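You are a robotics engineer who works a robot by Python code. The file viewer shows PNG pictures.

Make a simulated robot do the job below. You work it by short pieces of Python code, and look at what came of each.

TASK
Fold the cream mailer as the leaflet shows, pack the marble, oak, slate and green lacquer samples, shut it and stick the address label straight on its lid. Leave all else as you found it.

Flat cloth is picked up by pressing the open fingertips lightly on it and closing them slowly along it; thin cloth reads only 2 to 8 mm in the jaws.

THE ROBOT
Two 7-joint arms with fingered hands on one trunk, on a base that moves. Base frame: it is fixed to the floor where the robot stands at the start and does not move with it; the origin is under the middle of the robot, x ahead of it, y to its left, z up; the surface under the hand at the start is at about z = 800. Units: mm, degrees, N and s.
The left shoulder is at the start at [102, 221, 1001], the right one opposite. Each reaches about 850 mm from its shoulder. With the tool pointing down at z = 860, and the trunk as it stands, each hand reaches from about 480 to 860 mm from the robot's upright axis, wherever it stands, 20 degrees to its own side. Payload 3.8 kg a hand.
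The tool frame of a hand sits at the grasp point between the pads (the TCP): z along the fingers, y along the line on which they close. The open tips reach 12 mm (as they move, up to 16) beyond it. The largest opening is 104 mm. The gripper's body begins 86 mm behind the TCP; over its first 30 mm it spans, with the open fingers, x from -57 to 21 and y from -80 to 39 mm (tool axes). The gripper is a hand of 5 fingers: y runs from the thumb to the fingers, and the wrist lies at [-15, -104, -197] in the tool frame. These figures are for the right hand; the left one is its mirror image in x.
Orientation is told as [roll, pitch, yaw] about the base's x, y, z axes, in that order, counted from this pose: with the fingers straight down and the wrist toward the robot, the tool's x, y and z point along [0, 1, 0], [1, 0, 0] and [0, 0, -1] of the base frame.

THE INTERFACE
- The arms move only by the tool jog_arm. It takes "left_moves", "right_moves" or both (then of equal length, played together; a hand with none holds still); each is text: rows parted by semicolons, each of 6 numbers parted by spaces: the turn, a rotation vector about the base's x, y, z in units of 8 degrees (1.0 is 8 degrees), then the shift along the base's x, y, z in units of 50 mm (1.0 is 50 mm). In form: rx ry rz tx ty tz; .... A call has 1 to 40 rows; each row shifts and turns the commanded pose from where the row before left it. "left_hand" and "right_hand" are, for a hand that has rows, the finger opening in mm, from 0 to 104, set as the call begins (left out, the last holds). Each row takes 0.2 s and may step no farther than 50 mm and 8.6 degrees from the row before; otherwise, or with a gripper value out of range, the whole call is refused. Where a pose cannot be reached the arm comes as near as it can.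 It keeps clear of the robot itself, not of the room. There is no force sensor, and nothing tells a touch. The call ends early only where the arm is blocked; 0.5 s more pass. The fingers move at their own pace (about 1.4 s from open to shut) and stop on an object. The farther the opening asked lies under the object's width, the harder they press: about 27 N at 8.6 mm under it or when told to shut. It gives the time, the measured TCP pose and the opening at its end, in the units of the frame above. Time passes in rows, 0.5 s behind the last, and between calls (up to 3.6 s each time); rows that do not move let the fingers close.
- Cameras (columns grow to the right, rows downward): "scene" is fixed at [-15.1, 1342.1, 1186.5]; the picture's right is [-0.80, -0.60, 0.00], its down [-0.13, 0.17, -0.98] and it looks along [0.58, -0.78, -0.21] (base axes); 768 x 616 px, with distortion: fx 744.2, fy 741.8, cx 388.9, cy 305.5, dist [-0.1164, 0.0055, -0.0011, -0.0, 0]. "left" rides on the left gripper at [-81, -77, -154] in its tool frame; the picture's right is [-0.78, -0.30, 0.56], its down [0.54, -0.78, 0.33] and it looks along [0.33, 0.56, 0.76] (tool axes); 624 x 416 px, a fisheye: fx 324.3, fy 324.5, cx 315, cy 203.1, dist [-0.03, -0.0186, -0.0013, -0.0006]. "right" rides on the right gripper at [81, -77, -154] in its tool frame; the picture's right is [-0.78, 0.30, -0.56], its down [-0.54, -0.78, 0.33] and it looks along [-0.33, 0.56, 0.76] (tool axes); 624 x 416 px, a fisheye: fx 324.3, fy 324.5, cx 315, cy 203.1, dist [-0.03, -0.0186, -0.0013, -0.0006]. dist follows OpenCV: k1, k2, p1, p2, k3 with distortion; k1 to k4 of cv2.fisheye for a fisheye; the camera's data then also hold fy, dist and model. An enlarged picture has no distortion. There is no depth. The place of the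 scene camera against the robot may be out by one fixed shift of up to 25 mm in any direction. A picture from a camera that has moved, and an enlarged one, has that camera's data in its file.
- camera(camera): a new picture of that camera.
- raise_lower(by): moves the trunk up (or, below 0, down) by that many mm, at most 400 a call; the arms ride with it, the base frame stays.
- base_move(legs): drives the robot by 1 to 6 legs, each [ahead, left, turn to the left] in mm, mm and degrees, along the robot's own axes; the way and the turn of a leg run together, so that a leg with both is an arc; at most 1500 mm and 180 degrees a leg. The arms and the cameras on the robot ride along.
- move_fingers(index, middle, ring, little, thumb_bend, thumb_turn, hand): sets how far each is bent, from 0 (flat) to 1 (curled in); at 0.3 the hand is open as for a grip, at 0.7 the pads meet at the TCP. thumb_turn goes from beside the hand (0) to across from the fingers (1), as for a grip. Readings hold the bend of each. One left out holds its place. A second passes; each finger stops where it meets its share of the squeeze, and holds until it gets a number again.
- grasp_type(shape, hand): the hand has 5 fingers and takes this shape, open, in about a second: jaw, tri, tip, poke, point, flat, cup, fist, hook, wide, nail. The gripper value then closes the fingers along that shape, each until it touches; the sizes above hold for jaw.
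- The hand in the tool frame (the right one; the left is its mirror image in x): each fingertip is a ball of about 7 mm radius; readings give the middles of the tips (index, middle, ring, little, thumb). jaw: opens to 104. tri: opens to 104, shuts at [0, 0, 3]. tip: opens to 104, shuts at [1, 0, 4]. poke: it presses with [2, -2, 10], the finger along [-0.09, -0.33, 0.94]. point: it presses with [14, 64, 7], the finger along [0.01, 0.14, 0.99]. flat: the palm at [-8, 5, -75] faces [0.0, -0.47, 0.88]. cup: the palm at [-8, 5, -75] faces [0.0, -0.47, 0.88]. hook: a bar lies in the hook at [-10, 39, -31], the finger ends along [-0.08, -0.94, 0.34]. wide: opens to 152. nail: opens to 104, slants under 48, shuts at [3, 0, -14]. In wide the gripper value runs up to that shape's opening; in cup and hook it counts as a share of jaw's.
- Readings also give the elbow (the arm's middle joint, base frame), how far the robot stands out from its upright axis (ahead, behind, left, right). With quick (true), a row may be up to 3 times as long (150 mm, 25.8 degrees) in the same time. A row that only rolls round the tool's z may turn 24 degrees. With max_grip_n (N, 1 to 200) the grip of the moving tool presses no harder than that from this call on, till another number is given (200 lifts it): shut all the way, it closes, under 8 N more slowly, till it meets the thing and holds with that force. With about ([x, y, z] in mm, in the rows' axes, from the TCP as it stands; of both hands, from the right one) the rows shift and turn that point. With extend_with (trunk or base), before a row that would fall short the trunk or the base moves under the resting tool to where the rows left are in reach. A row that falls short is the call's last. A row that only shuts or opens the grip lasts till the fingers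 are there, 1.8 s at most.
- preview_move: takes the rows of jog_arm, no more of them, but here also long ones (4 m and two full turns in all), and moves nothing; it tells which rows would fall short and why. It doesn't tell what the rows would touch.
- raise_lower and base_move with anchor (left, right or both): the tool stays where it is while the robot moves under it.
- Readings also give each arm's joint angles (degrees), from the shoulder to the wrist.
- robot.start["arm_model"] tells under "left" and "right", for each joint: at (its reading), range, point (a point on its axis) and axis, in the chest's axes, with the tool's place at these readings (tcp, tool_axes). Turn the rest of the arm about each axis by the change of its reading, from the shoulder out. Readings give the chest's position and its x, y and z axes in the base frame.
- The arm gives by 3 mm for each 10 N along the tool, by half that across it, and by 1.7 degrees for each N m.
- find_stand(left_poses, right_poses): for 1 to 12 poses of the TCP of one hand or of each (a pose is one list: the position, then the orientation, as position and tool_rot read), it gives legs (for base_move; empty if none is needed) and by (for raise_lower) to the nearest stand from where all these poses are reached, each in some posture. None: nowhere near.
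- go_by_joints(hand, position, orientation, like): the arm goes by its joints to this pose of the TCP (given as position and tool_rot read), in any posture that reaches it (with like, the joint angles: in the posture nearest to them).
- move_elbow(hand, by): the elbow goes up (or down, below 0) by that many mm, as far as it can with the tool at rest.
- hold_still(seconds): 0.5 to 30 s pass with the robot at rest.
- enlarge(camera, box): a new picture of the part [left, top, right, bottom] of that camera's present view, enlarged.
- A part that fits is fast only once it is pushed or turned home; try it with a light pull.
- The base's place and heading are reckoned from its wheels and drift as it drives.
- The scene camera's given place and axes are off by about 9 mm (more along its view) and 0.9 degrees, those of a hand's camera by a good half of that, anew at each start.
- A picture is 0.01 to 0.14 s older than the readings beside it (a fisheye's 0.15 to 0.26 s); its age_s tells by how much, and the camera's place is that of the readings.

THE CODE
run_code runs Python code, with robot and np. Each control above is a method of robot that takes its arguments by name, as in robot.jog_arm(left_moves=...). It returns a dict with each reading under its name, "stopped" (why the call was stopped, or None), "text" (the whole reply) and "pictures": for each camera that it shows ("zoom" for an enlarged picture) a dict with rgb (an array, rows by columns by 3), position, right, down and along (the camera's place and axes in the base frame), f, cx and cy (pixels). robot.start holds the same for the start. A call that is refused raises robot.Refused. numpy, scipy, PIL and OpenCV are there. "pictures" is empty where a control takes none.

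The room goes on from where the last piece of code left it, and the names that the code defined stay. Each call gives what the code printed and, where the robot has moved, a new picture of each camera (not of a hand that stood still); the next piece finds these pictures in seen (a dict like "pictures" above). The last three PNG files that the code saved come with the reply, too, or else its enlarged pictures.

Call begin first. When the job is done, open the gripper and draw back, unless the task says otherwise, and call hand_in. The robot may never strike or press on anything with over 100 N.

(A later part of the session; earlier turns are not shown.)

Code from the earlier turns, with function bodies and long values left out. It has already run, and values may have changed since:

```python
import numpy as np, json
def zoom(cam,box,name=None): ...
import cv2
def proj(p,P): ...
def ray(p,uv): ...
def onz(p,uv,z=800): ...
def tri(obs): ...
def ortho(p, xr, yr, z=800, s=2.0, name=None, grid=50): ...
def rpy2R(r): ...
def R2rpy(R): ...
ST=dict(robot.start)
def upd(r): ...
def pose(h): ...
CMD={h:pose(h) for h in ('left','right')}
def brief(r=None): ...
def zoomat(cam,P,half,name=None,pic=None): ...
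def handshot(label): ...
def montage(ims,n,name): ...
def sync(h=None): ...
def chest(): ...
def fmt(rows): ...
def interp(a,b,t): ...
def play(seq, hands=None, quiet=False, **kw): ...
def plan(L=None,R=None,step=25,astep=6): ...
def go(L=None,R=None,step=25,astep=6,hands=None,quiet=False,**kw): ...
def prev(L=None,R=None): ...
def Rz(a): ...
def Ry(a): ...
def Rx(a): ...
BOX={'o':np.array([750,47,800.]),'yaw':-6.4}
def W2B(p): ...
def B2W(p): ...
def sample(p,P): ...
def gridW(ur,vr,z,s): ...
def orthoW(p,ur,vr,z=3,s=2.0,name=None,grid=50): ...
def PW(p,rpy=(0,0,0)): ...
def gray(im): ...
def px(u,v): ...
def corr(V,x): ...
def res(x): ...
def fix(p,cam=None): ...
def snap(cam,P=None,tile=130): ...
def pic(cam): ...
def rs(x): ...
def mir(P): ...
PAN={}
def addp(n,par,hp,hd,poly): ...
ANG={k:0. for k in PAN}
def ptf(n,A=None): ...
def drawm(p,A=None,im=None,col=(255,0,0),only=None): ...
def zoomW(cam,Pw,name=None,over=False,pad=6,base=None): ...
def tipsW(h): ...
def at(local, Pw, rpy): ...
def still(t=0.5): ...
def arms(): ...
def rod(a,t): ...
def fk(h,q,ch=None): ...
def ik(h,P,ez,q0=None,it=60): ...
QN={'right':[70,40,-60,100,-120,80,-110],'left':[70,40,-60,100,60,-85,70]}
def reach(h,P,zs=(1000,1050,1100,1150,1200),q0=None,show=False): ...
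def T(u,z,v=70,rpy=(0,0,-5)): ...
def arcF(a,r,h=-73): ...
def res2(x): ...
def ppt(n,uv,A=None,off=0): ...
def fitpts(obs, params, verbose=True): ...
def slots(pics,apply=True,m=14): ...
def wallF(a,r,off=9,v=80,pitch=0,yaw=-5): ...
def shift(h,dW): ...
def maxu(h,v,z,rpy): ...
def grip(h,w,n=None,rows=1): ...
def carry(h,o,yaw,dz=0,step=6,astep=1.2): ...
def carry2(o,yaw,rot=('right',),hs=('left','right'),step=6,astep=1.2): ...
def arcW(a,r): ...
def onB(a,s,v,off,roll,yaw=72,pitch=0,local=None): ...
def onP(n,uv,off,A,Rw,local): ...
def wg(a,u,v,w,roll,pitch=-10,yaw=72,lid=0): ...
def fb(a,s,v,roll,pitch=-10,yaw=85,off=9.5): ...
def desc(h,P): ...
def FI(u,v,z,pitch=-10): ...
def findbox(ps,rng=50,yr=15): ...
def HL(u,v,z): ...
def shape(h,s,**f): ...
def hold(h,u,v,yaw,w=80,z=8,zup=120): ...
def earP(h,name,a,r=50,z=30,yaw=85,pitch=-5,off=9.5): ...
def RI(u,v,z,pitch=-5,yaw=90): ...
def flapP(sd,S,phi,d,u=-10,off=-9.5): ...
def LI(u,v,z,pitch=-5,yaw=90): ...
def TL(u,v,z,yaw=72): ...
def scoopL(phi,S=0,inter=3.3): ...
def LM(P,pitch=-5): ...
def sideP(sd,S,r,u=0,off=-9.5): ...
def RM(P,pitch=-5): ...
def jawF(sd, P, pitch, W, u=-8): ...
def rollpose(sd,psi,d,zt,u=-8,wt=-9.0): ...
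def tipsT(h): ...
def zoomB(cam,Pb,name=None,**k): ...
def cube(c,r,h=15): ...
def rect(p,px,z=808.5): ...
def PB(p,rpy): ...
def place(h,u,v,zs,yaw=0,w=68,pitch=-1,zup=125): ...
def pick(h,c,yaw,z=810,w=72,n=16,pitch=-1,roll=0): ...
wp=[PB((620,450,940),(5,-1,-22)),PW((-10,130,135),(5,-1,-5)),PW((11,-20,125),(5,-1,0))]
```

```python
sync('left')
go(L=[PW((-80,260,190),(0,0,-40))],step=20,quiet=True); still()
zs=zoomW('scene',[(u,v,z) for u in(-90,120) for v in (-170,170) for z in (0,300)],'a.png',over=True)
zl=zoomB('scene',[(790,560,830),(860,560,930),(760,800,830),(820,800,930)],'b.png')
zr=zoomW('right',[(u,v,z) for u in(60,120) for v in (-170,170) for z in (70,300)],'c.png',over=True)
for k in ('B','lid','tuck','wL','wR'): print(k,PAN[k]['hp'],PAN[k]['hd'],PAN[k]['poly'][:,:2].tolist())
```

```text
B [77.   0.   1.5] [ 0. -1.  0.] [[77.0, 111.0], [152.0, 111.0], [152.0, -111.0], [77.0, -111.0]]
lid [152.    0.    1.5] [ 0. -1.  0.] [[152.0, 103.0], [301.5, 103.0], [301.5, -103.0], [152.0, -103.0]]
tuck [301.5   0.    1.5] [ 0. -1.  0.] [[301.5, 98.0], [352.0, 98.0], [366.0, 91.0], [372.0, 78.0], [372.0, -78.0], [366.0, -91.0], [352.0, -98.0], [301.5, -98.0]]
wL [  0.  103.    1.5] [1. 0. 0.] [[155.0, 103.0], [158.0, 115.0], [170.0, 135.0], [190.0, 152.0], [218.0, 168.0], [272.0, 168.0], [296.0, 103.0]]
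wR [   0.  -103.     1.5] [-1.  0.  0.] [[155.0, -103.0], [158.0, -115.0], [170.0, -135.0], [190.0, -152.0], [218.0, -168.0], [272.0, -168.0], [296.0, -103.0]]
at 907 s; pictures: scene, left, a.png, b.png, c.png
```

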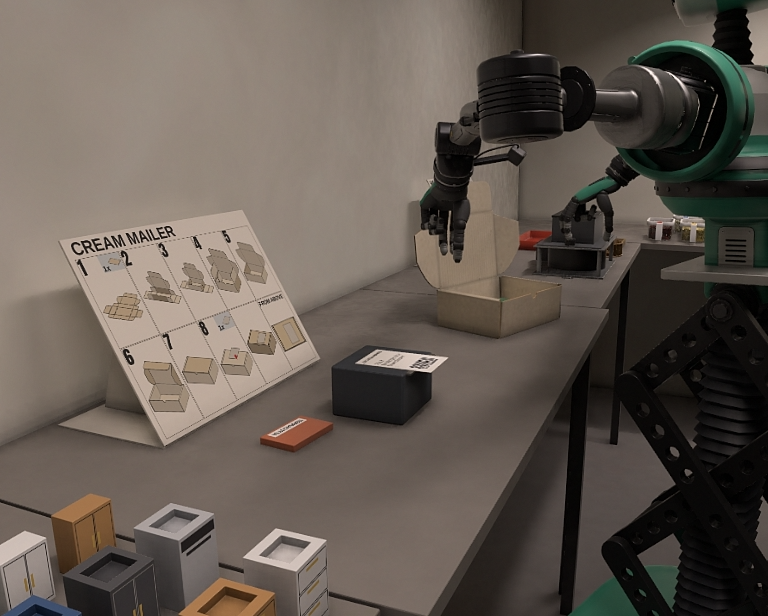

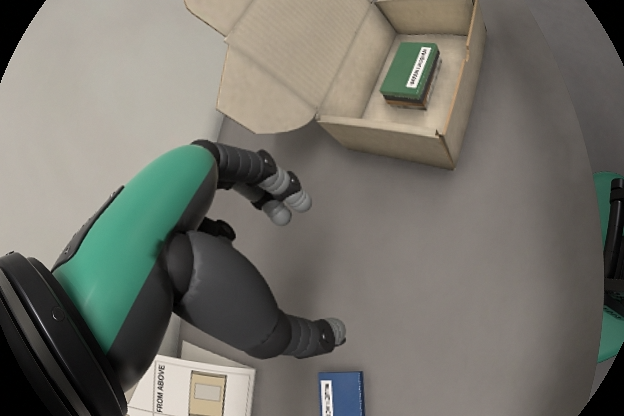

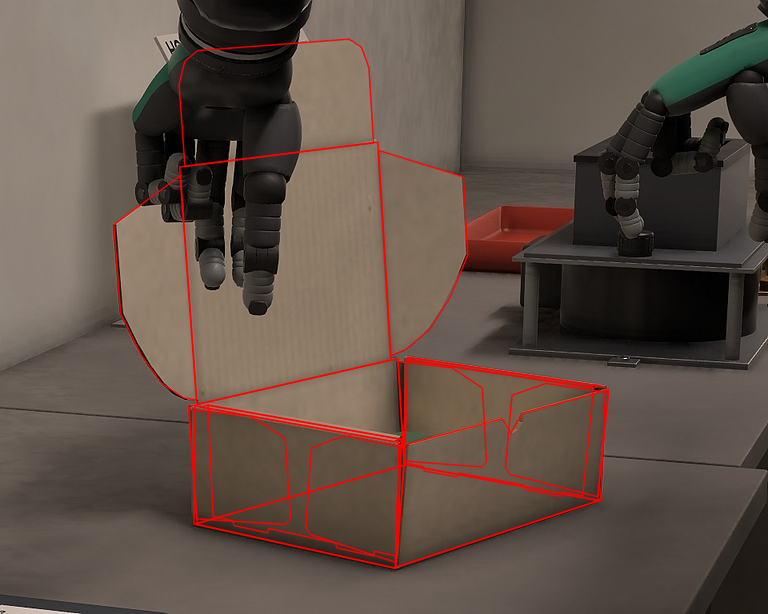

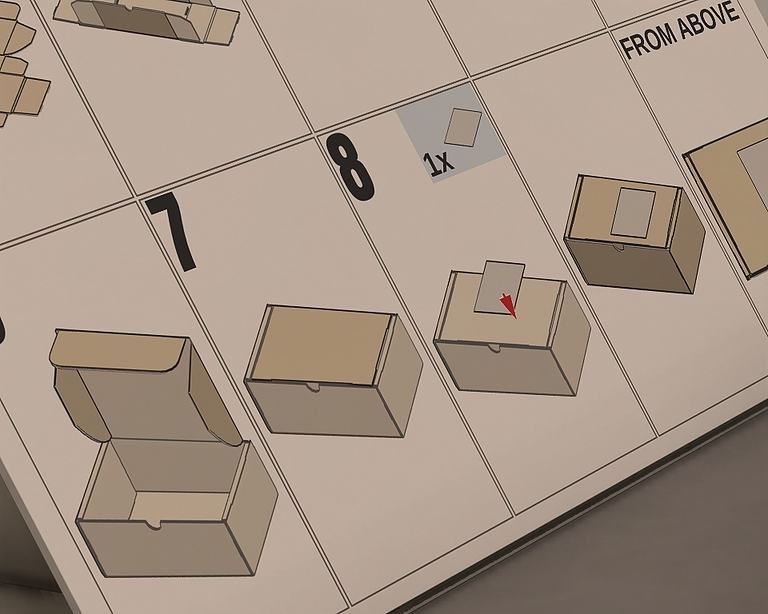

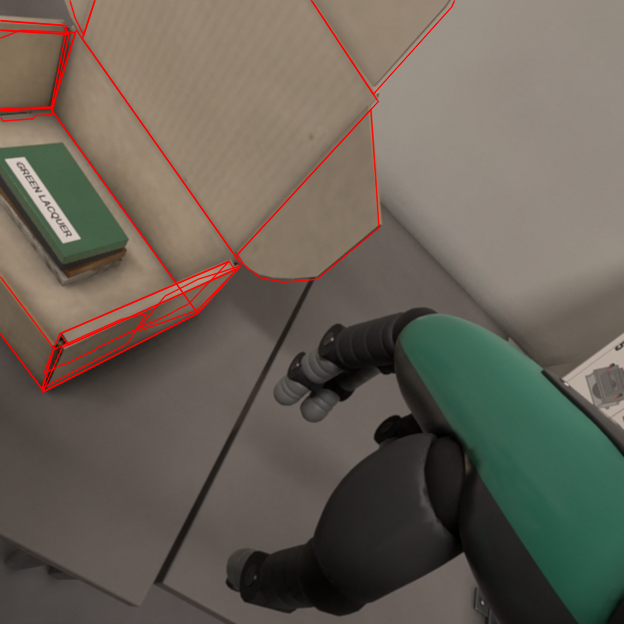

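```python
def tuckP(th,d=42,lead=0,v=0):
    A=dict(ANG); A['tuck']=th
    P=ppt('tuck',(301.5+d,v),A,0); p=90-A['B']-A['lid']-th-lead
    return at((0,0,3),P,(0,p,0))
TP=[(0,0),(4,8),(12,12),(24,12),(36,10),(48,6),(60,2),(72,-4),(84,-8),(92,-11),(98,-13)]
for th,l in TP: 
    P=tuckP(th,lead=l); print(th,np.round(B2W(P[0]),1),end=' '); reach('right',P,zs=(1000,1100,1200,1300),q0=QN['left'])
sync('right')
ap=[PW((-20,-120,300),(0,0,10)),tuckP(0,95),tuckP(0,42)]
print(prev(R=ap+[tuckP(th,lead=l) for th,l in TP])[:400])
```

```text
0 [105.2  -0.  269.5] r  1000:x41 1100:j6/12 1200:j6/28 1300:j3/41
4 [101.6   0.  269.7] r  1000:x28 1100:j6/21 1200:j6/33 1300:j3/39
12 [ 95.1  -0.  269.4] r  1000:j2/16 1100:j6/28 1200:j6/36 1300:j3/35
24 [ 86.    0.  267.3] r  1000:j4/31 1100:j4/31 1200:j4/31 1300:j3/30
36 [ 77.5  -0.  263.4] r  1000:j4/27 1100:j4/27 1200:j4/27 1300:j3/23
48 [ 70.1  -0.  258. ] r  1000:j4/25 1100:j4/25 1200:j4/25 1300:j3/17
60 [ 64.   -0.  251.1] r  1000:j4/26 1100:j4/26 1200:j6/25 1300:j3/10
72 [ 59.4   0.  243.3] r  1000:j4/28 1100:j4/28 1200:j6/20 1300:j3/4
84 [ 56.6   0.  234.5] r  1000:j4/33 1100:j6/27 1200:j6/12 1300:j3/-5
92 [ 55.7   0.  228.5] r  1000:j4/37 1100:j6/24 1200:j6/7 1300:j3/-16
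98 [ 55.5   0.  223.9] r  1000:j4/41 1100:j6/21 1200:j6/3 1300:x13
PREV 18 every row is in reach
right fingertips at the last pose, as now bent (base frame): [[764.0, -5.0, 1062.0], [762.0, -22.0, 1062.0], [693.0, -29.0, 1026.0], [685.0, -39.0, 1027.0], [746.0, -11.0, 981.0]]
every row is in reach
right fingertips at the last pose, as now bent (base frame): [[764.0, -5.0, 1062.0], [762.0, -22.0, 1062.0], [693.0, -29.0, 1026.0], [685.0, -39.0, 1027.0], [746.0, -11.0, 981.0]]
at 907 s; pictures: scene
```

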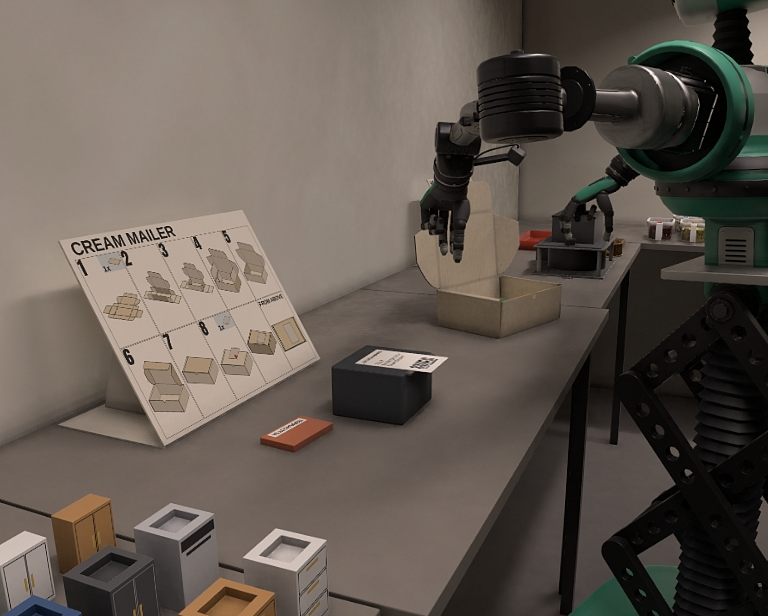

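```python
sync('left'); sync('right')
go(L=[PW((-170,300,130),(0,-10,-35))],step=20,quiet=True)
ap=[PW((-20,-150,290),(0,0,10)),PW((60,-40,335),(0,3,0)),tuckP(0,100)]
go(R=ap,step=22,astep=5,hands={'right':45},quiet=True); still(); sync('right')
go(R=tuckP(0,42),step=8); still(); arms()
print(np.round(tipsW('right'),1))
LB=[(u,v,z) for u in(-90,120) for v in (-170,170) for z in (0,320)]
zoomW('scene',LB,'a.png',over=True);
```

```text
t=914.6 stop=None
 l p=[568.8, 316.5, 932.3] rot=[0.1, -9.8, -42.8] w=69.0 err=[-0.5  0.7  2.3] aerr=[ 0.2  0.1 -0. ]
 r p=[801.4, -17.9, 1069.3] rot=[0.1, 6.3, -7.9] w=43.4 err=[-0.1  0.7 -0.2] aerr=[ 0.1  0.3 -0.2]
left elbow [217.2, 597.1, 1198.6] q [101.6, 112.0, -124.7, 141.1, 71.3, -29.0, -6.7]
right elbow [488.5, -238.9, 1179.4] q [81.0, 20.8, -64.1, 80.9, 49.2, -90.3, 52.0]
[[133.    8.8 262.2]
 [134.4  -7.8 261.7]
 [103.4 -24.6 325.3]
 [103.7 -34.7 332.2]
 [ 74.4   1.  269.8]]
at 915 s; pictures: scene, right, left, a.png
```

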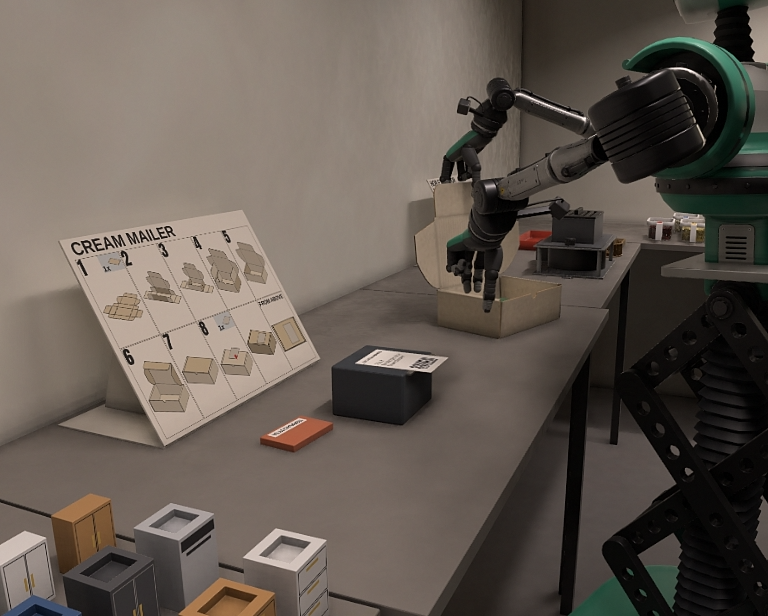

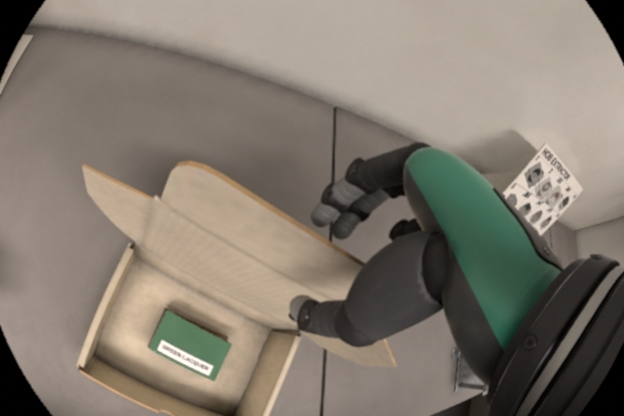

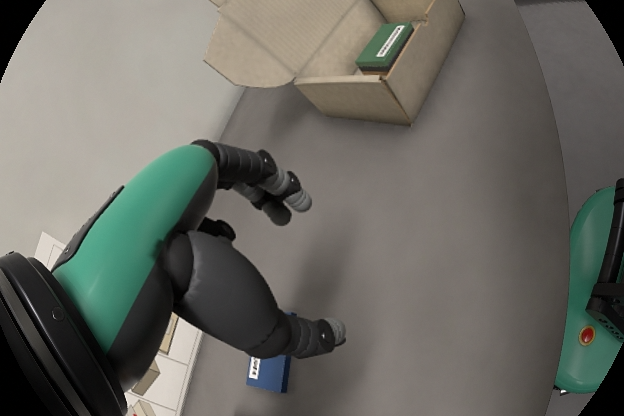

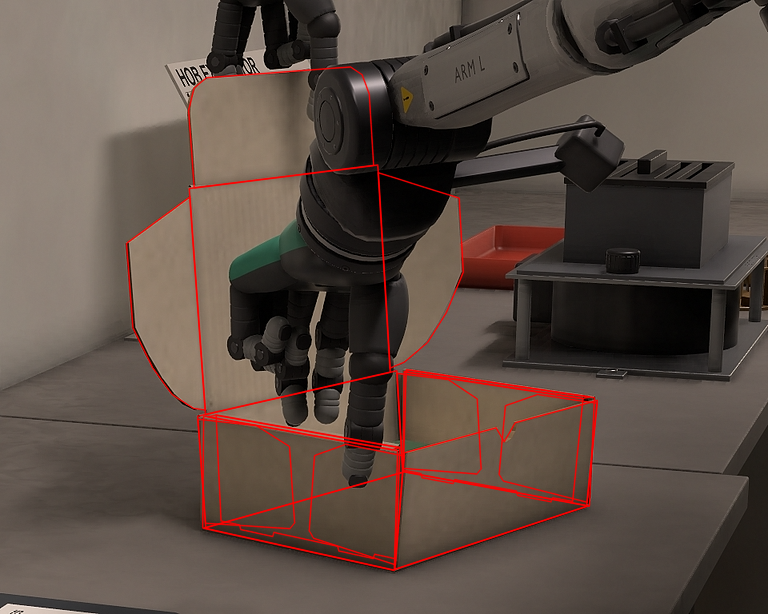

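```python
Pl=PW((-10,330,370),(0,-15,-55)); print(prev(L=Pl)[:60])
go(L=[Pl],step=22,quiet=True); still(); arms()
grip('right',0,n=200,rows=4); still(); print(np.round(tipsW('right'),1)[[0,1,4]])
go(R=[tuckP(th,lead=l) for th,l in TP[1:6]],step=4,astep=3); still()
ANG['tuck']=48
zoomW('scene',LB,'a.png',over=True); zoomW('left',[(u,v,z) for u in(20,120) for v in (-100,170) for z in (70,300)],'b.png',over=True);
```

```text
PREV 5 every row is in reach
left fingertips at the last pose, as now bent (base frame): [[742.0, 283.0, 1177.0], [757.0, 291.0, 1177.0], [744.0, 354.0, 1223.0], [752.0, 361.0, 1229.0], [713.0, 359.0, 1157.0]]
every row is in reach
left fingertips at the last pose, as n
left elbow [378.6, 582.2, 1256.6] q [115.5, 79.7, -97.1, 99.8, 127.5, -61.6, -40.2]
right elbow [488.7, -237.9, 1182.6] q [81.0, 20.8, -64.1, 81.1, 49.1, -90.4, 52.1]
grip right 0.0 None
[[ 1.088e+02  9.400e+00  2.643e+02]
 [ 1.093e+02 -8.700e+00  2.638e+02]
 [ 9.820e+01 -1.000e-01  2.666e+02]]
t=927.0 stop=None
 l p=[730.5, 323.8, 1170.1] rot=[0.3, -14.6, -62.8] w=69.0 err=[-1.4 -0.1  0.1] aerr=[ 0.5 -0.1  0. ]
 r p=[763.8, -14.0, 1063.8] rot=[0.4, -47.9, -8.0] w=0.0 err=[-3.  -0.2  5.8] aerr=[0.3 0.1 0. ]
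at 927 s; pictures: scene, right, left, a.png, b.png
```

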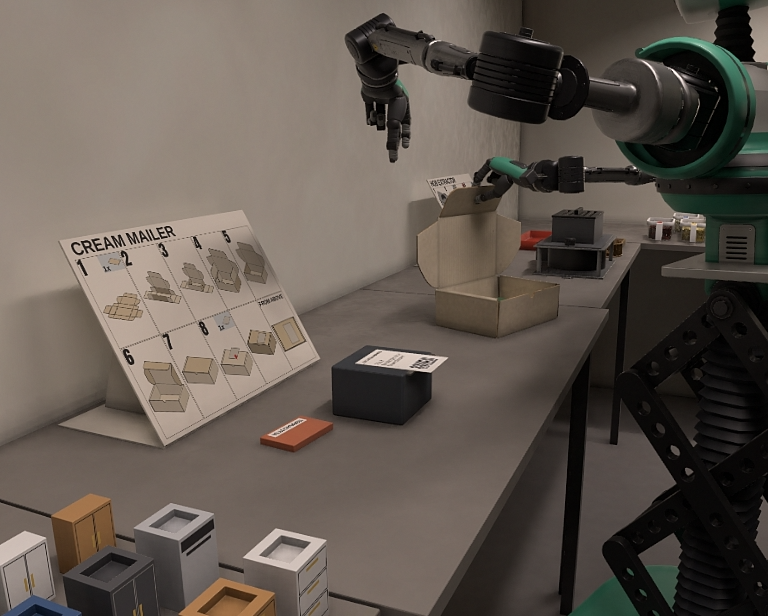

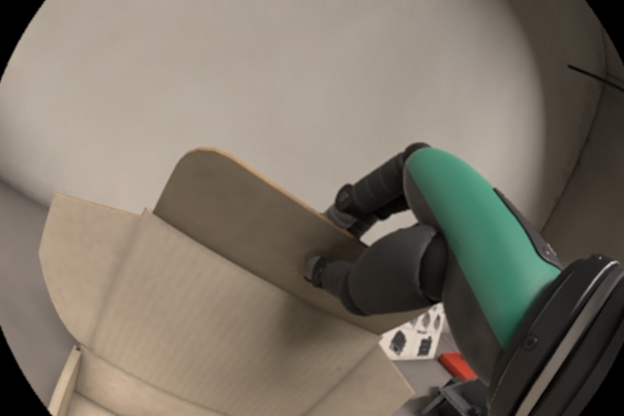

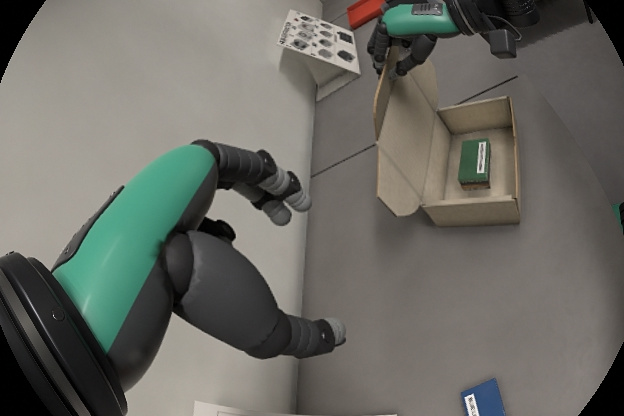

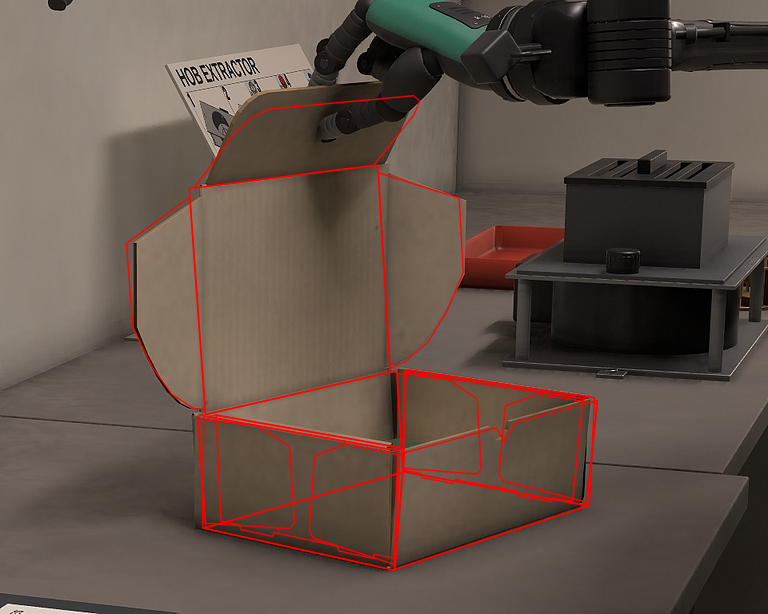

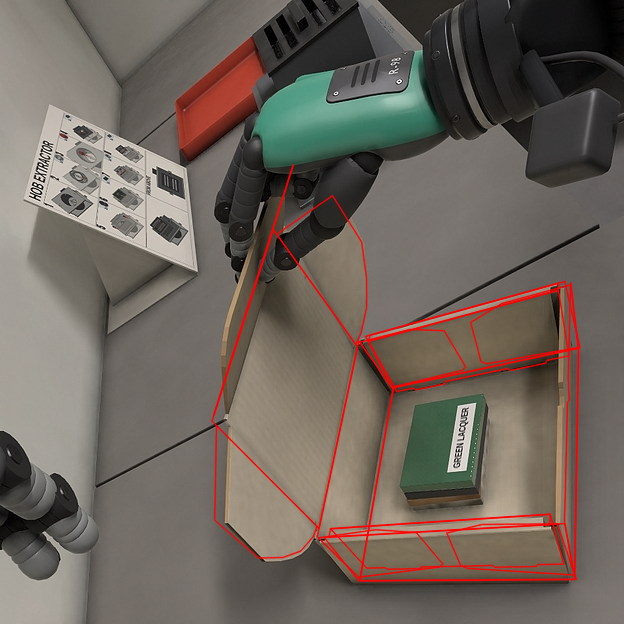

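```python
zs=zoomW('scene',LB,'a.png',over=False); zl=zoomW('left',[(u,v,z) for u in(-80,120) for v in (-110,170) for z in (0,300)],'b.png',over=False)
brief(); print(np.round(tipsW('right'),1)[[0,1,4]])
```

```text
t=927.5 stop=None
 l p=[730.5, 323.9, 1170.1] rot=[0.3, -14.6, -62.8] w=69.0 err=[-1.4 -0.   0.1] aerr=[ 0.5 -0.1  0. ]
 r p=[764.1, -14.1, 1063.6] rot=[0.3, -47.9, -7.9] w=0.0 err=[-2.7 -0.3  5.6] aerr=[0.2 0.1 0.1]
[[ 75.9   7.9 266.7]
 [ 75.5  -8.5 265. ]
 [ 65.7   0.3 258.5]]
at 927 s; pictures: a.png, b.png
```

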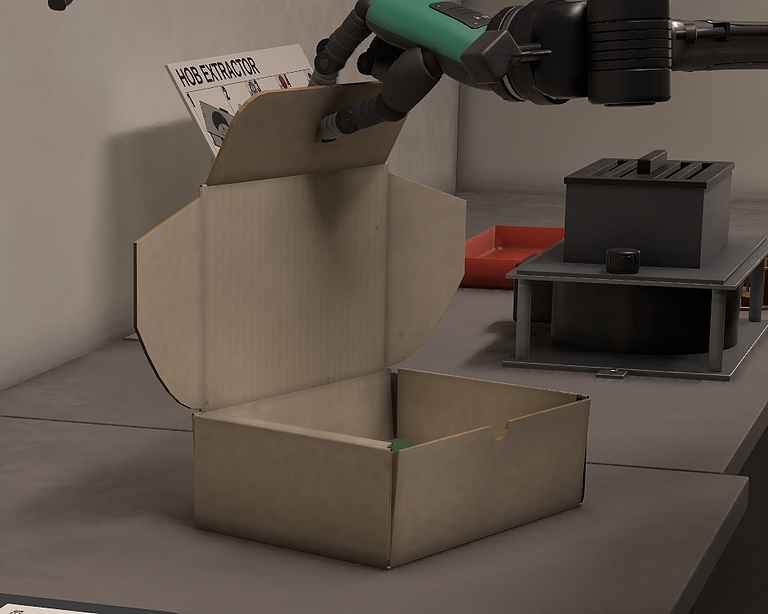

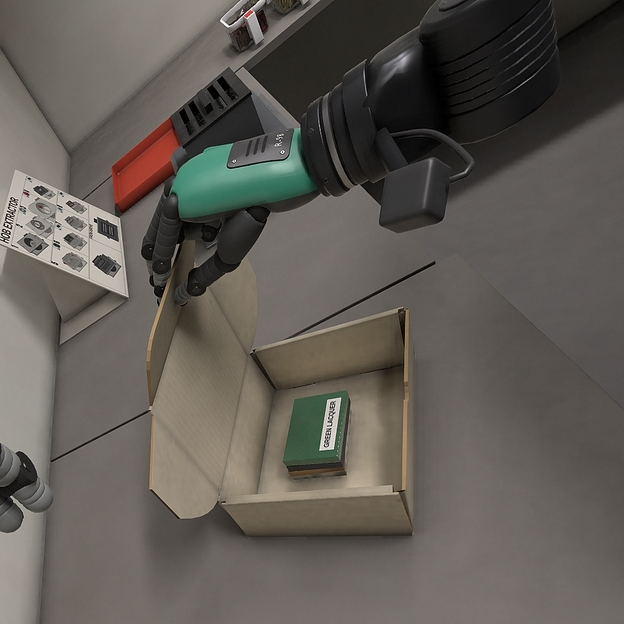

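```python
ANG['tuck']=35
obs=[(zs,(388,569),'floor',(-78,113.5),-1.5),(zs,(582,505),'floor',(-78,-113.5),-1.5),(zs,(196,528),'floor',(78,114),-1.5),
     (zs,(398,451),'F',(-152,111)),(zs,(590,399),'F',(-152,-111)),
     (zs,(202,186),'lid',(301.5,103)),(zs,(388,164),'lid',(301.5,-103)),(zs,(135,243),'wL',(272,168)),(zs,(466,200),'wR',(272,-168)),(zs,(256,95),'tuck',(372,78)),
     (zl,(150,410),'lid',(301.5,103)),(zl,(150,489),'wL',(272,168)),(zl,(412,534),'floor',(-78,113.5),-1.5),(zl,(223,503),'B',(152,111)),(zl,(253,349),'B',(152,-111))]
fitpts(obs,['F','B','lid','tuck','wL','wR','pose']); print(BOX)
Rm,t=ptf('tuck'); print([np.round(Rm.T@(p-t),1) for p in tipsW('right')[[0,1,4]]])
```

```text
{'F': 86.2, 'B': 90.4, 'lid': -3.6, 'tuck': 27.4, 'wL': -0.2, 'wR': 23.9} pose [4.4 1.9 0.5] res [1.7 1.2 1.4 0.6 0.4 1.8 0.7 0.3 0.5 5.3 1.  1.  0.8 2.3 1.7]
{'o': array([702.00092449,  -3.05834485, 800.        ]), 'yaw': np.float64(-7.276120020037987)}
[array([344.3,   5.3,  -3.2]), array([343., -11.,  -2.]), array([341. ,  -2.2,   9.6])]
at 927 s; pictures: none, as the robot has not moved
```

```python
ANG.update(B=88,lid=-2)
for th,l in ((56,4),(66,0),(76,-4),(86,-8)):
    go(R=tuckP(th,lead=l),step=4,astep=3,quiet=True); print(th,np.round(pose('right')[0]-CMD['right'][0],1))
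still(); brief(); ANG['tuck']=86
zs=zoomW('scene',LB,'a.png',over=True); zl=zoomW('left',[(u,v,z) for u in(-80,120) for v in (-110,170) for z in (0,300)],'b.png',over=True)
```

```text
56 [-2.2 -1.5  6.4]
66 [-4.7 -2.   6.4]
76 [-2.2 -0.7  6.6]
86 [-2.8 -1.1  5.2]
t=931.8 stop=None
 l p=[730.0, 322.8, 1170.7] rot=[0.3, -14.6, -63.0] w=69.0 err=[-1.9 -1.1  0.7] aerr=[ 0.5 -0.1 -0.2]
 r p=[744.3, -9.8, 1037.5] rot=[0.9, -74.4, -8.1] w=0.0 err=[-2.9 -1.   5.2] aerr=[ 0.2 -0.4  0. ]
at 932 s; pictures: scene, right, a.png, b.png
```

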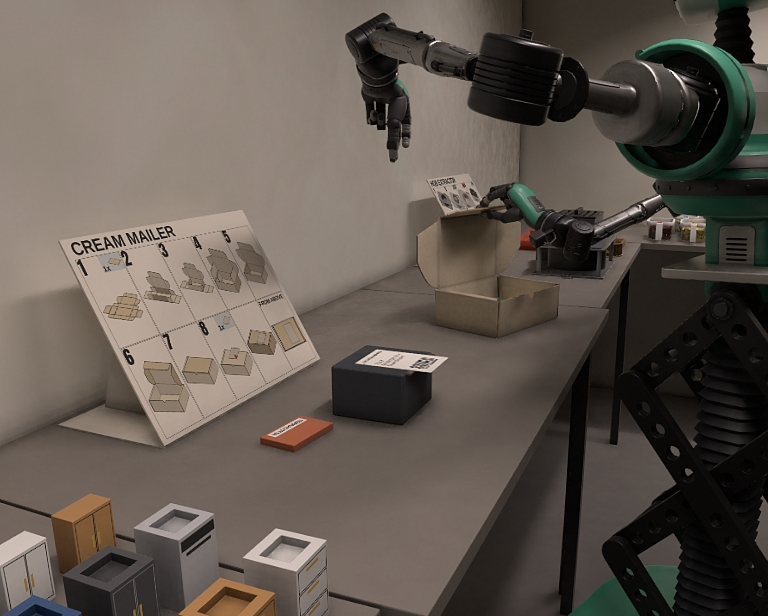

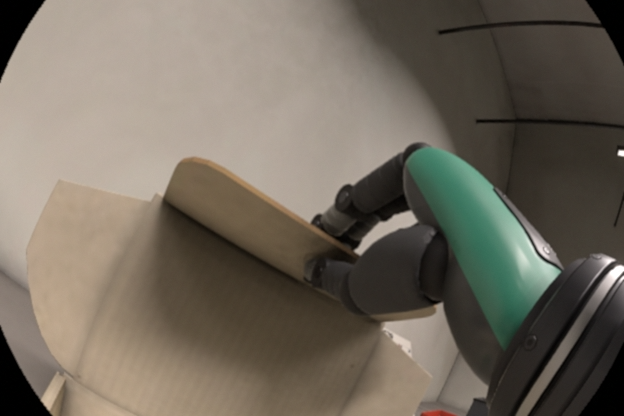

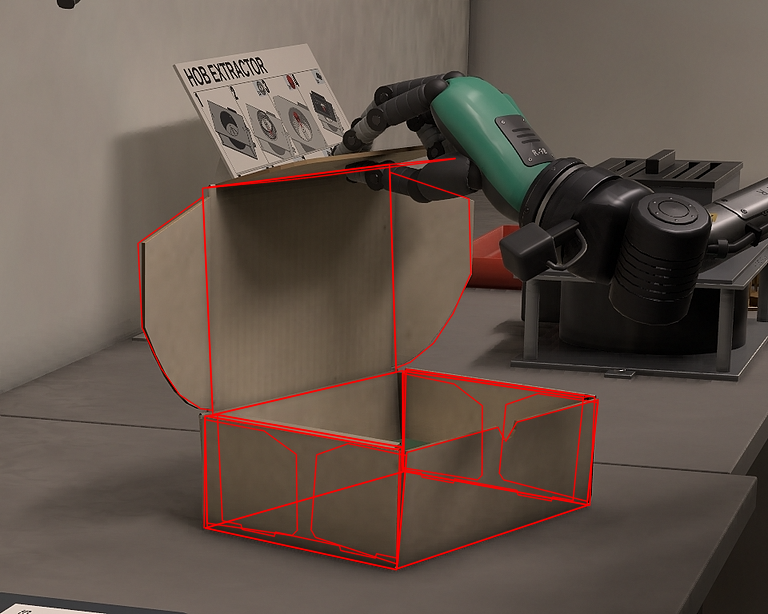

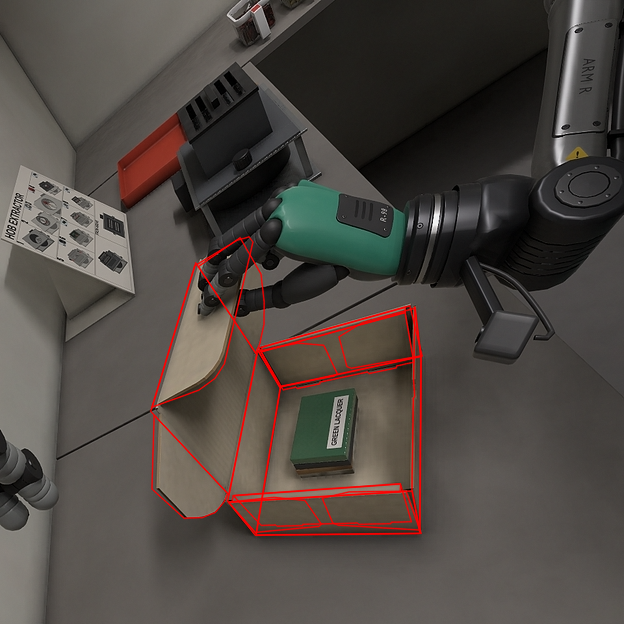

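```python
for th,l in ((96,-10),(105,-12)):
    go(R=tuckP(th,lead=l),step=4,astep=3,quiet=True); print(th,np.round(pose('right')[0]-CMD['right'][0],1))
still(); ANG['tuck']=97
zs=zoomW('scene',LB,'a.png',over=True)
go(R=[tuckP(th,lead=l) for th,l in ((90,-8),(76,-6),(64,-4))],step=4,astep=3,quiet=True); still(); brief()
grip('right',45,rows=4); still(); brief()
ANG['tuck']=58
zs=zoomW('scene',LB,'b.png',over=True)
```

```text
96 [-1.7 -2.1  5.4]
105 [-3.   0.5  5. ]
t=937.9 stop=None
 l p=[731.3, 323.2, 1171.3] rot=[0.1, -14.6, -62.8] w=69.0 err=[-0.6 -0.7  1.3] aerr=[ 0.4  0.1 -0. ]
 r p=[750.4, -8.8, 1048.6] rot=[0.6, -55.8, -7.6] w=0.0 err=[-2.4  0.7  0.3] aerr=[0.4 0.2 0.2]
grip right 45.3 None
t=940.6 stop=None
 l p=[731.4, 323.2, 1171.2] rot=[0.1, -14.6, -62.8] w=69.0 err=[-0.5 -0.7  1.2] aerr=[ 0.4  0.1 -0. ]
 r p=[750.8, -10.1, 1048.2] rot=[0.5, -55.7, -7.6] w=45.3 err=[-2.  -0.6 -0.1] aerr=[0.3 0.3 0.1]
at 941 s; pictures: scene, right, a.png, b.png
```

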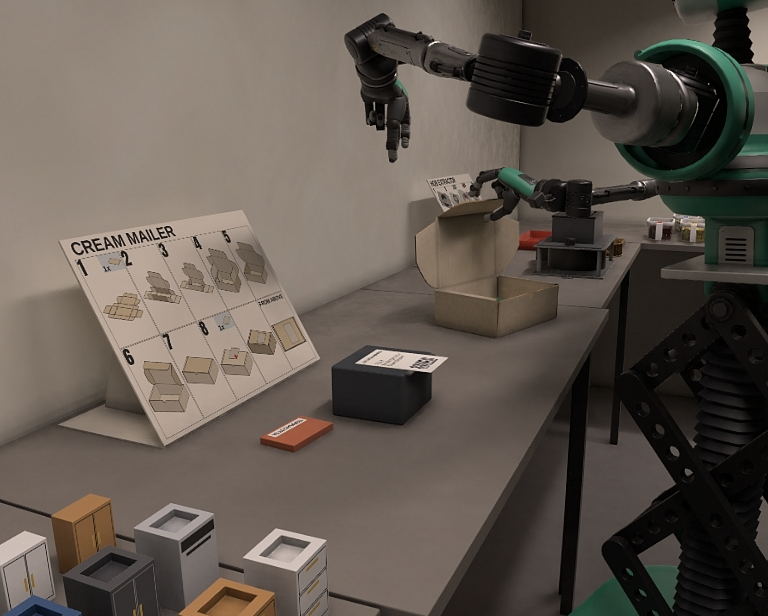

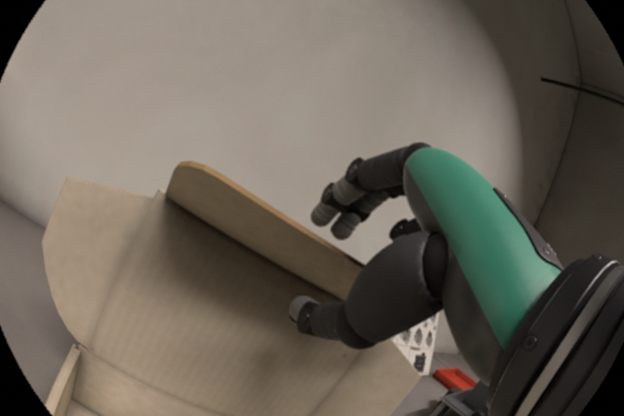

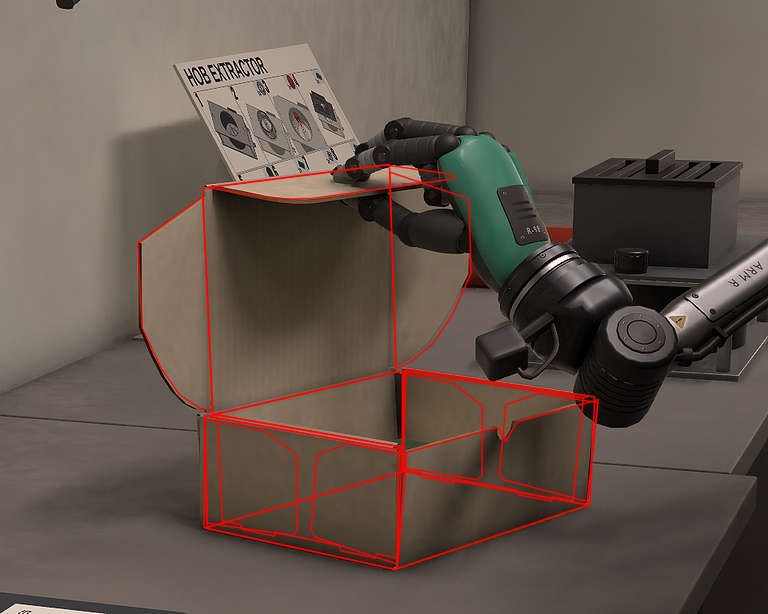

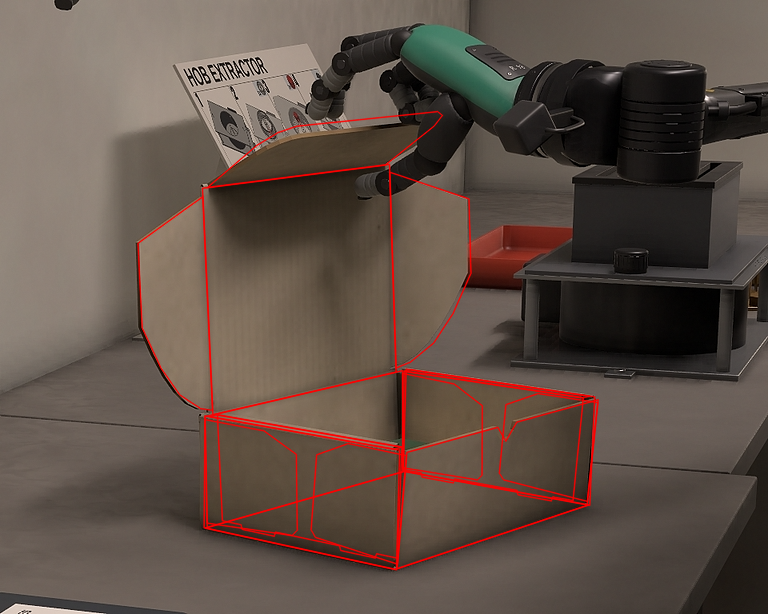

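```python
sync('right'); p,Rm=CMD['right']
go(R=[(p-Rm[:,2]*60,Rm)],step=10,quiet=True)
go(R=[PW((-30,-230,260),(20,-30,0))],step=20,astep=5,quiet=True); still()
zs=zoomW('scene',LB,'a.png',over=False); zl=zoomW('left',[(u,v,z) for u in(-80,120) for v in (-110,170) for z in (0,300)],'b.png',over=False)
zr=zoomW('right',[(u,v,z) for u in(0,120) for v in (-170,170) for z in (70,260)],'c.png',over=False)
```

```text
at 946 s; pictures: scene, right, a.png, b.png, c.png
```

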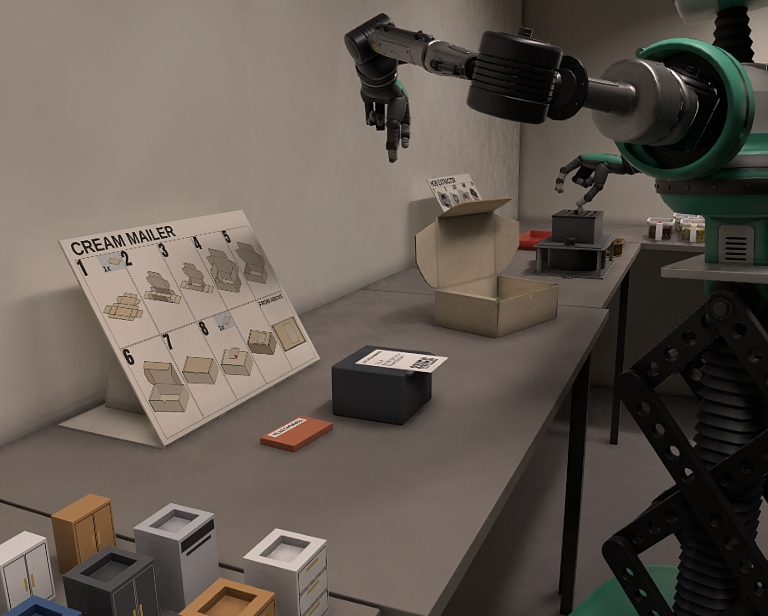

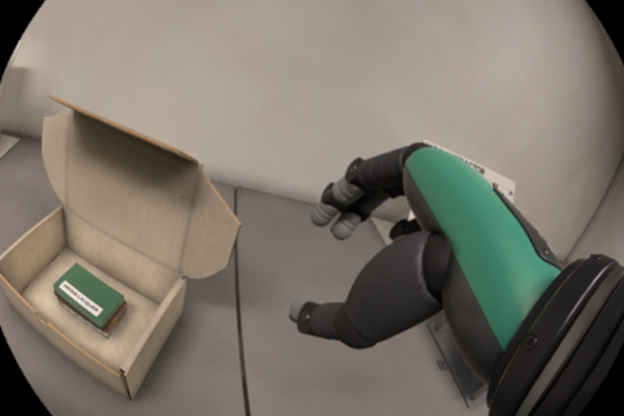

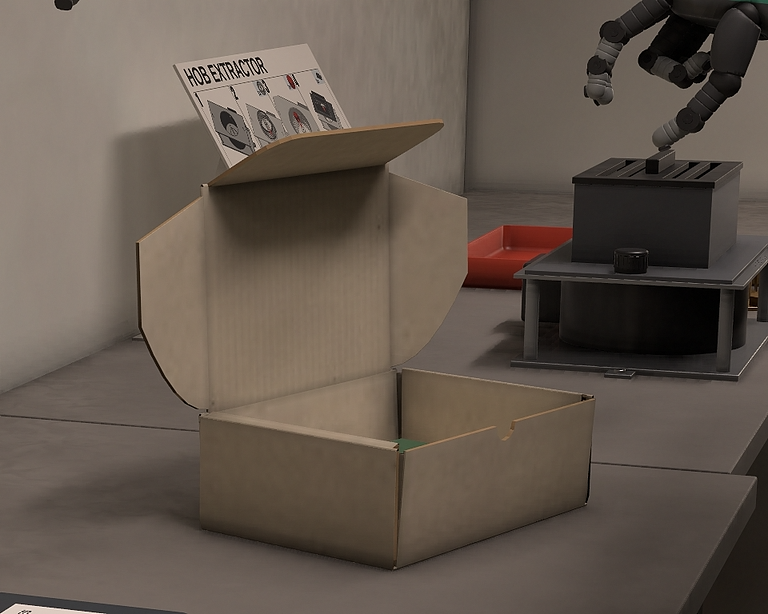

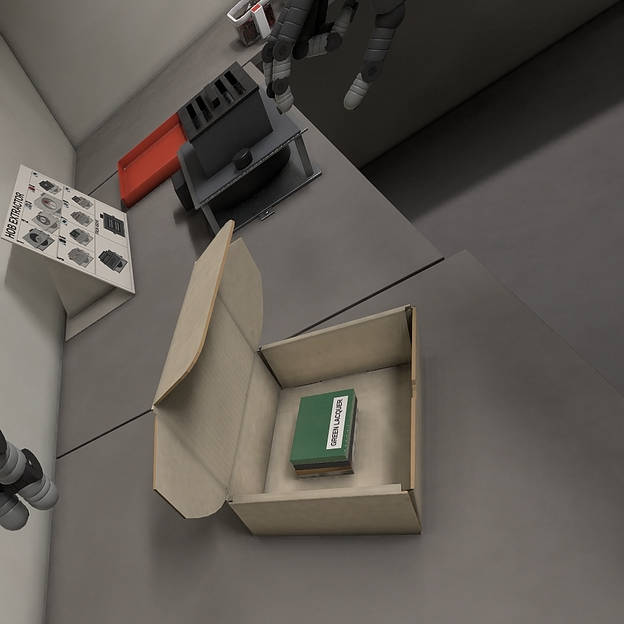

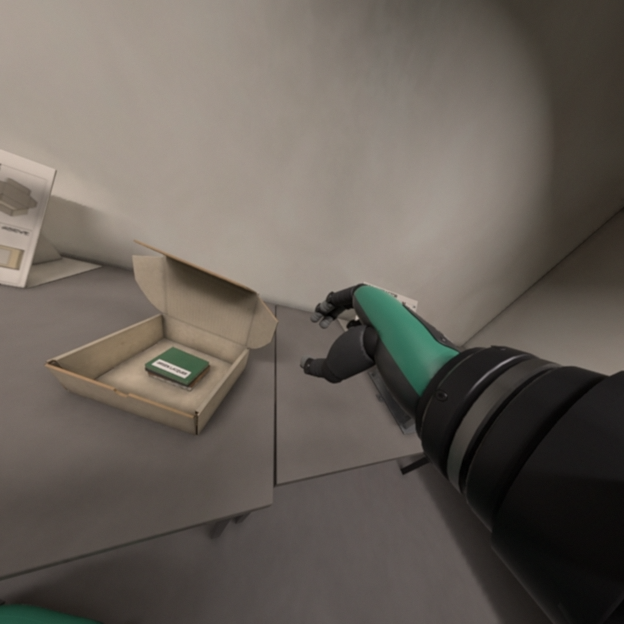

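```python
pr=snap('right'); ANG['tuck']=66
obs=[(zs,(395,569),'floor',(-78,113.5),-1.5),(zs,(587,505),'floor',(-78,-113.5),-1.5),(zs,(202,528),'floor',(78,114),-1.5),
     (zs,(404,451),'F',(-152,111)),(zs,(595,398),'F',(-152,-111)),
     (zs,(204,186),'lid',(301.5,103)),(zs,(388,165),'lid',(301.5,-103)),(zs,(137,243),'wL',(272,168)),(zs,(467,198),'wR',(272,-168)),(zs,(443,122),'tuck',(369,-85)),
     (zl,(154,408),'lid',(301.5,103)),(zl,(154,488),'wL',(272,168)),(zl,(421,533),'floor',(-78,113.5),-1.5),(zl,(228,502),'B',(152,111)),(zl,(258,349),'B',(152,-111)),
     (pr,(241,223),'wR',(272,-168)),(pr,(202,165),'lid',(301.5,-103)),(pr,(44,116),'wL',(272,168))]
fitpts(obs,['F','B','lid','tuck','wL','wR','pose']); print(BOX)
def wingP(sd,th,lead,beta,al=None,s=100,d=44,back=0):
    A=dict(ANG); A['w'+sd]=th
    if al is not None: A['lid']=180-al-A['B']
    sg=1 if sd=='L' else -1
    P=ppt('w'+sd,(152+s,sg*(103+d)),A,0); Rl,_=ptf('lid',A); es=Rl[:,0]; n=Rl[:,2]; v=np.array([0,sg,0.])
    t=np.radians(th+lead); w=v*np.cos(t)+n*np.sin(t); y=-n*np.cos(t)+v*np.sin(t); b=np.radians(beta)
    z=-w*np.cos(b)-es*np.sin(b); Rw=np.c_[np.cross(y,z),y,z]; R=Rz(BOX['yaw'])@Rw
    return (W2B(P-z*back)-R@np.array([0,0,3.]),R),A
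def seg(a,b,ra,rb,n=5): return [(np.array(a)+(np.array(b)-np.array(a))*t,ra+(rb-ra)*t) for t in np.linspace(0,1,n)]
HM={'idx':seg((9,7,4),(9,19,-12),7.5,9)+seg((9,19,-12),(8,34,-37),9,10)+seg((8,34,-37),(8,25,-82),10,12),
    'mid':seg((-9,7,4),(-9,19,-12),7.5,9)+seg((-9,19,-12),(-9,34,-37),9,10)+seg((-9,34,-37),(-10,25,-82),10,12),
    'thumb':seg((0,-8,3),(0,-19,-16),7.5,9)+seg((0,-19,-16),(0,-33,-48),9,12)+seg((0,-33,-48),(0,-40,-95),14,19),
    'curl':sum([seg((x,20,-78),(x,22,-38),10,10)+seg((x,22,-38),(x,-3,-42),10,9)+seg((x,-3,-42),(x+4,-7,-60),9,8) for x in (-27,-45)],[]),
    'palm':sum([seg((x,20,-85),(x*0.7,-55,-130),14,18) for x in (8,-18,-44)],[]),
    'wrist':seg((-15,-65,-140),(-15,-104,-197),40,45),'cam':[(np.array([81,-77,-154.]),28)]}
def pdist(n,A,P):
    Rm,t=ptf(n,A); q=Rm.T@(P-t); dd=cv2.pointPolygonTest(PAN[n]['poly'][:,:2].astype(np.float32),(float(q[0]),float(q[1])),True)
    return np.hypot(max(-dd,0),q[2]-1.5)-1.5
def clear(h,P,A,skip=(),thr=12):
    mx=np.array([1 if h=='right' else -1,1,1]); out={}
    for k,S in HM.items():
        for c,r in S:
            Pw=B2W(P[0]+P[1]@(c*mx))
            for n in ('F','B','lid','tuck','SL','SR','pL','pR','wL','wR'):
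                if (k,n) in skip: continue
                dd=pdist(n,A,Pw)-r
                if dd<thr: out[k+'-'+n]=min(out.get(k+'-'+n,99),round(dd))
            if Pw[2]-r<thr+10: out[k+'-table']=min(out.get(k+'-table',99),round(Pw[2]-r))
    return out
al0=180-ANG['B']-ANG['lid']; print('alpha',al0)
for th,lead,beta,al in [(0,0,15,None),(25,12,15,None),(50,0,15,None),(75,-14,15,None),(94,-24,15,None),(94,-24,25,75),(94,-24,33,60),(94,-24,40,50),(92,-24,45,42)]:
    for sd,h in (('R','right'),('L','left')):
        P,A=wingP(sd,th,lead,beta,al)
        if sd=='R': print(th,al,'wristW',np.round(B2W(P[0]+P[1]@np.array([-15,-104,-197]))),clear(h,P,A,skip=[(k,'w'+sd) for k in ('idx','mid','thumb')]))
        reach(h,P,zs=(1000,1050,1100,1150),q0=QN['left'])
```

```text
{'F': 86.9, 'B': 89.9, 'lid': -3.6, 'tuck': 63.2, 'wL': -1.6, 'wR': 22.2} pose [1.3 0.4 0.5] res [1.6 0.8 1.4 0.8 0.9 1.3 1.  0.9 0.5 1.3 2.3 1.3 0.4 1.6 0.9 0.7 0.6 1.7]
{'o': array([703.31375314,  -2.7995617 , 800.        ]), 'yaw': np.float64(-6.741488740058395)}
alpha 93.72774656934062
0 None wristW [ -18. -344.  220.] {}
r  1000:j2/52 1050:j5/41 1100:j5/15 1150:j5/-14
l  1000:j2/52 1050:j5/45 1100:j5/16 1150:j5/-22
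25 None wristW [-134. -238.  228.] {}
r  1000:j4/30 1050:j4/30 1100:j7/8 1150:j7/-12
l  1000:j4/30 1050:j7/21 1100:j7/3 1150:j7/-12
50 None wristW [-165. -178.  230.] {}
r  1000:j4/23 1050:j7/15 1100:j7/1 1150:j7/-11
l  1000:j7/24 1050:j7/9 1100:j7/-2 1150:j7/-13
75 None wristW [-179. -119.  231.] {}
r  1000:j7/21 1050:j7/7 1100:j7/-3 1150:j7/-14
l  1000:j7/16 1050:j7/4 1100:j7/-6 1150:j7/-17
94 None wristW [-178.  -70.  231.] {}
r  1000:j7/15 1050:j7/3 1100:j7/-7 1150:j7/-18
l  1000:j7/12 1050:j7/0 1100:j7/-10 1150:j7/-21
94 75 wristW [-214.  -66.  175.] {}
r  1000:j7/3 1050:j7/-6 1100:j7/-17 1150:j7/-29
l  1000:j7/2 1050:j7/-8 1100:j7/-19 1150:j7/-32
94 60 wristW [-233.  -62.  124.] {}
r  1000:j7/-6 1050:j7/-15 1100:j7/-27 1150:j7/-41
l  1000:j7/-6 1050:j7/-16 1100:j7/-29 1150:j7/-44
94 50 wristW [-240.  -58.   93.] {'curl-SR': -3, 'curl-pR': -3, 'curl-F': 2}
r  1000:j7/-11 1050:j7/-20 1100:j7/-33 1150:j7/-50
l  1000:j7/-10 1050:j7/-21 1100:j7/-35 1150:j7/-52
92 42 wristW [-244.  -62.   65.] {'thumb-F': 9, 'curl-SR': -3, 'curl-pR': -3, 'curl-F': 1, 'wrist-table': 20}
r  1000:j7/-15 1050:j7/-24 1100:j7/-38 1150:j7/-60
l  1000:j7/-13 1050:j7/-24 1100:j7/-40 1150:j7/-61
at 946 s; pictures: none, as the robot has not moved
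```

```python
WP=[(-2,8,22,0),(10,16,26,10),(24,14,33,10),(40,6,43,5),(55,-2,56,-3),(70,-11,70,-11),(82,-18,82,-18),(92,-24,92,-24)]
BE=20
PL=[wingP('L',a,b,BE)[0] for a,b,c,d in WP]; PR=[wingP('R',c,d,BE)[0] for a,b,c,d in WP]
for (a,b,c,d) in WP[-3:]:
    P,A=wingP('R',c,d,BE); print(clear('right',P,A,skip=[(k,'wR') for k in ('idx','mid','thumb')],thr=20))
sync('left'); sync('right')
apL=[PW((60,290,290),(-35,0,-25)),wingP('L',-2,0,BE,back=60)[0]]; apR=[PW((20,-260,230),(45,-10,-10)),wingP('R',22,0,BE,back=60)[0]]
print(prev(L=apL+PL,R=apR+PR)[:900])
```

```text
{}
{}
{}
PREV 17 every row is in reach
left fingertips at the last pose, as now bent (base frame): [[779.0, 127.0, 985.0], [772.0, 130.0, 969.0], [695.0, 118.0, 979.0], [686.0, 121.0, 971.0], [735.0, 56.0, 979.0]]
right fingertips at the last pose, as now bent (base frame): [[743.0, -136.0, 989.0], [736.0, -138.0, 972.0], [669.0, -119.0, 982.0], [658.0, -120.0, 974.0], [723.0, -79.0, 982.0]]
every row is in reach
left fingertips at the last pose, as now bent (base frame): [[779.0, 127.0, 985.0], [772.0, 130.0, 969.0], [695.0, 118.0, 979.0], [686.0, 121.0, 971.0], [735.0, 56.0, 979.0]]
right fingertips at the last pose, as now bent (base frame): [[743.0, -136.0, 989.0], [736.0, -138.0, 972.0], [669.0, -119.0, 982.0], [658.0, -120.0, 974.0], [723.0, -79.0, 982.0]]
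at 946 s; pictures: scene
```

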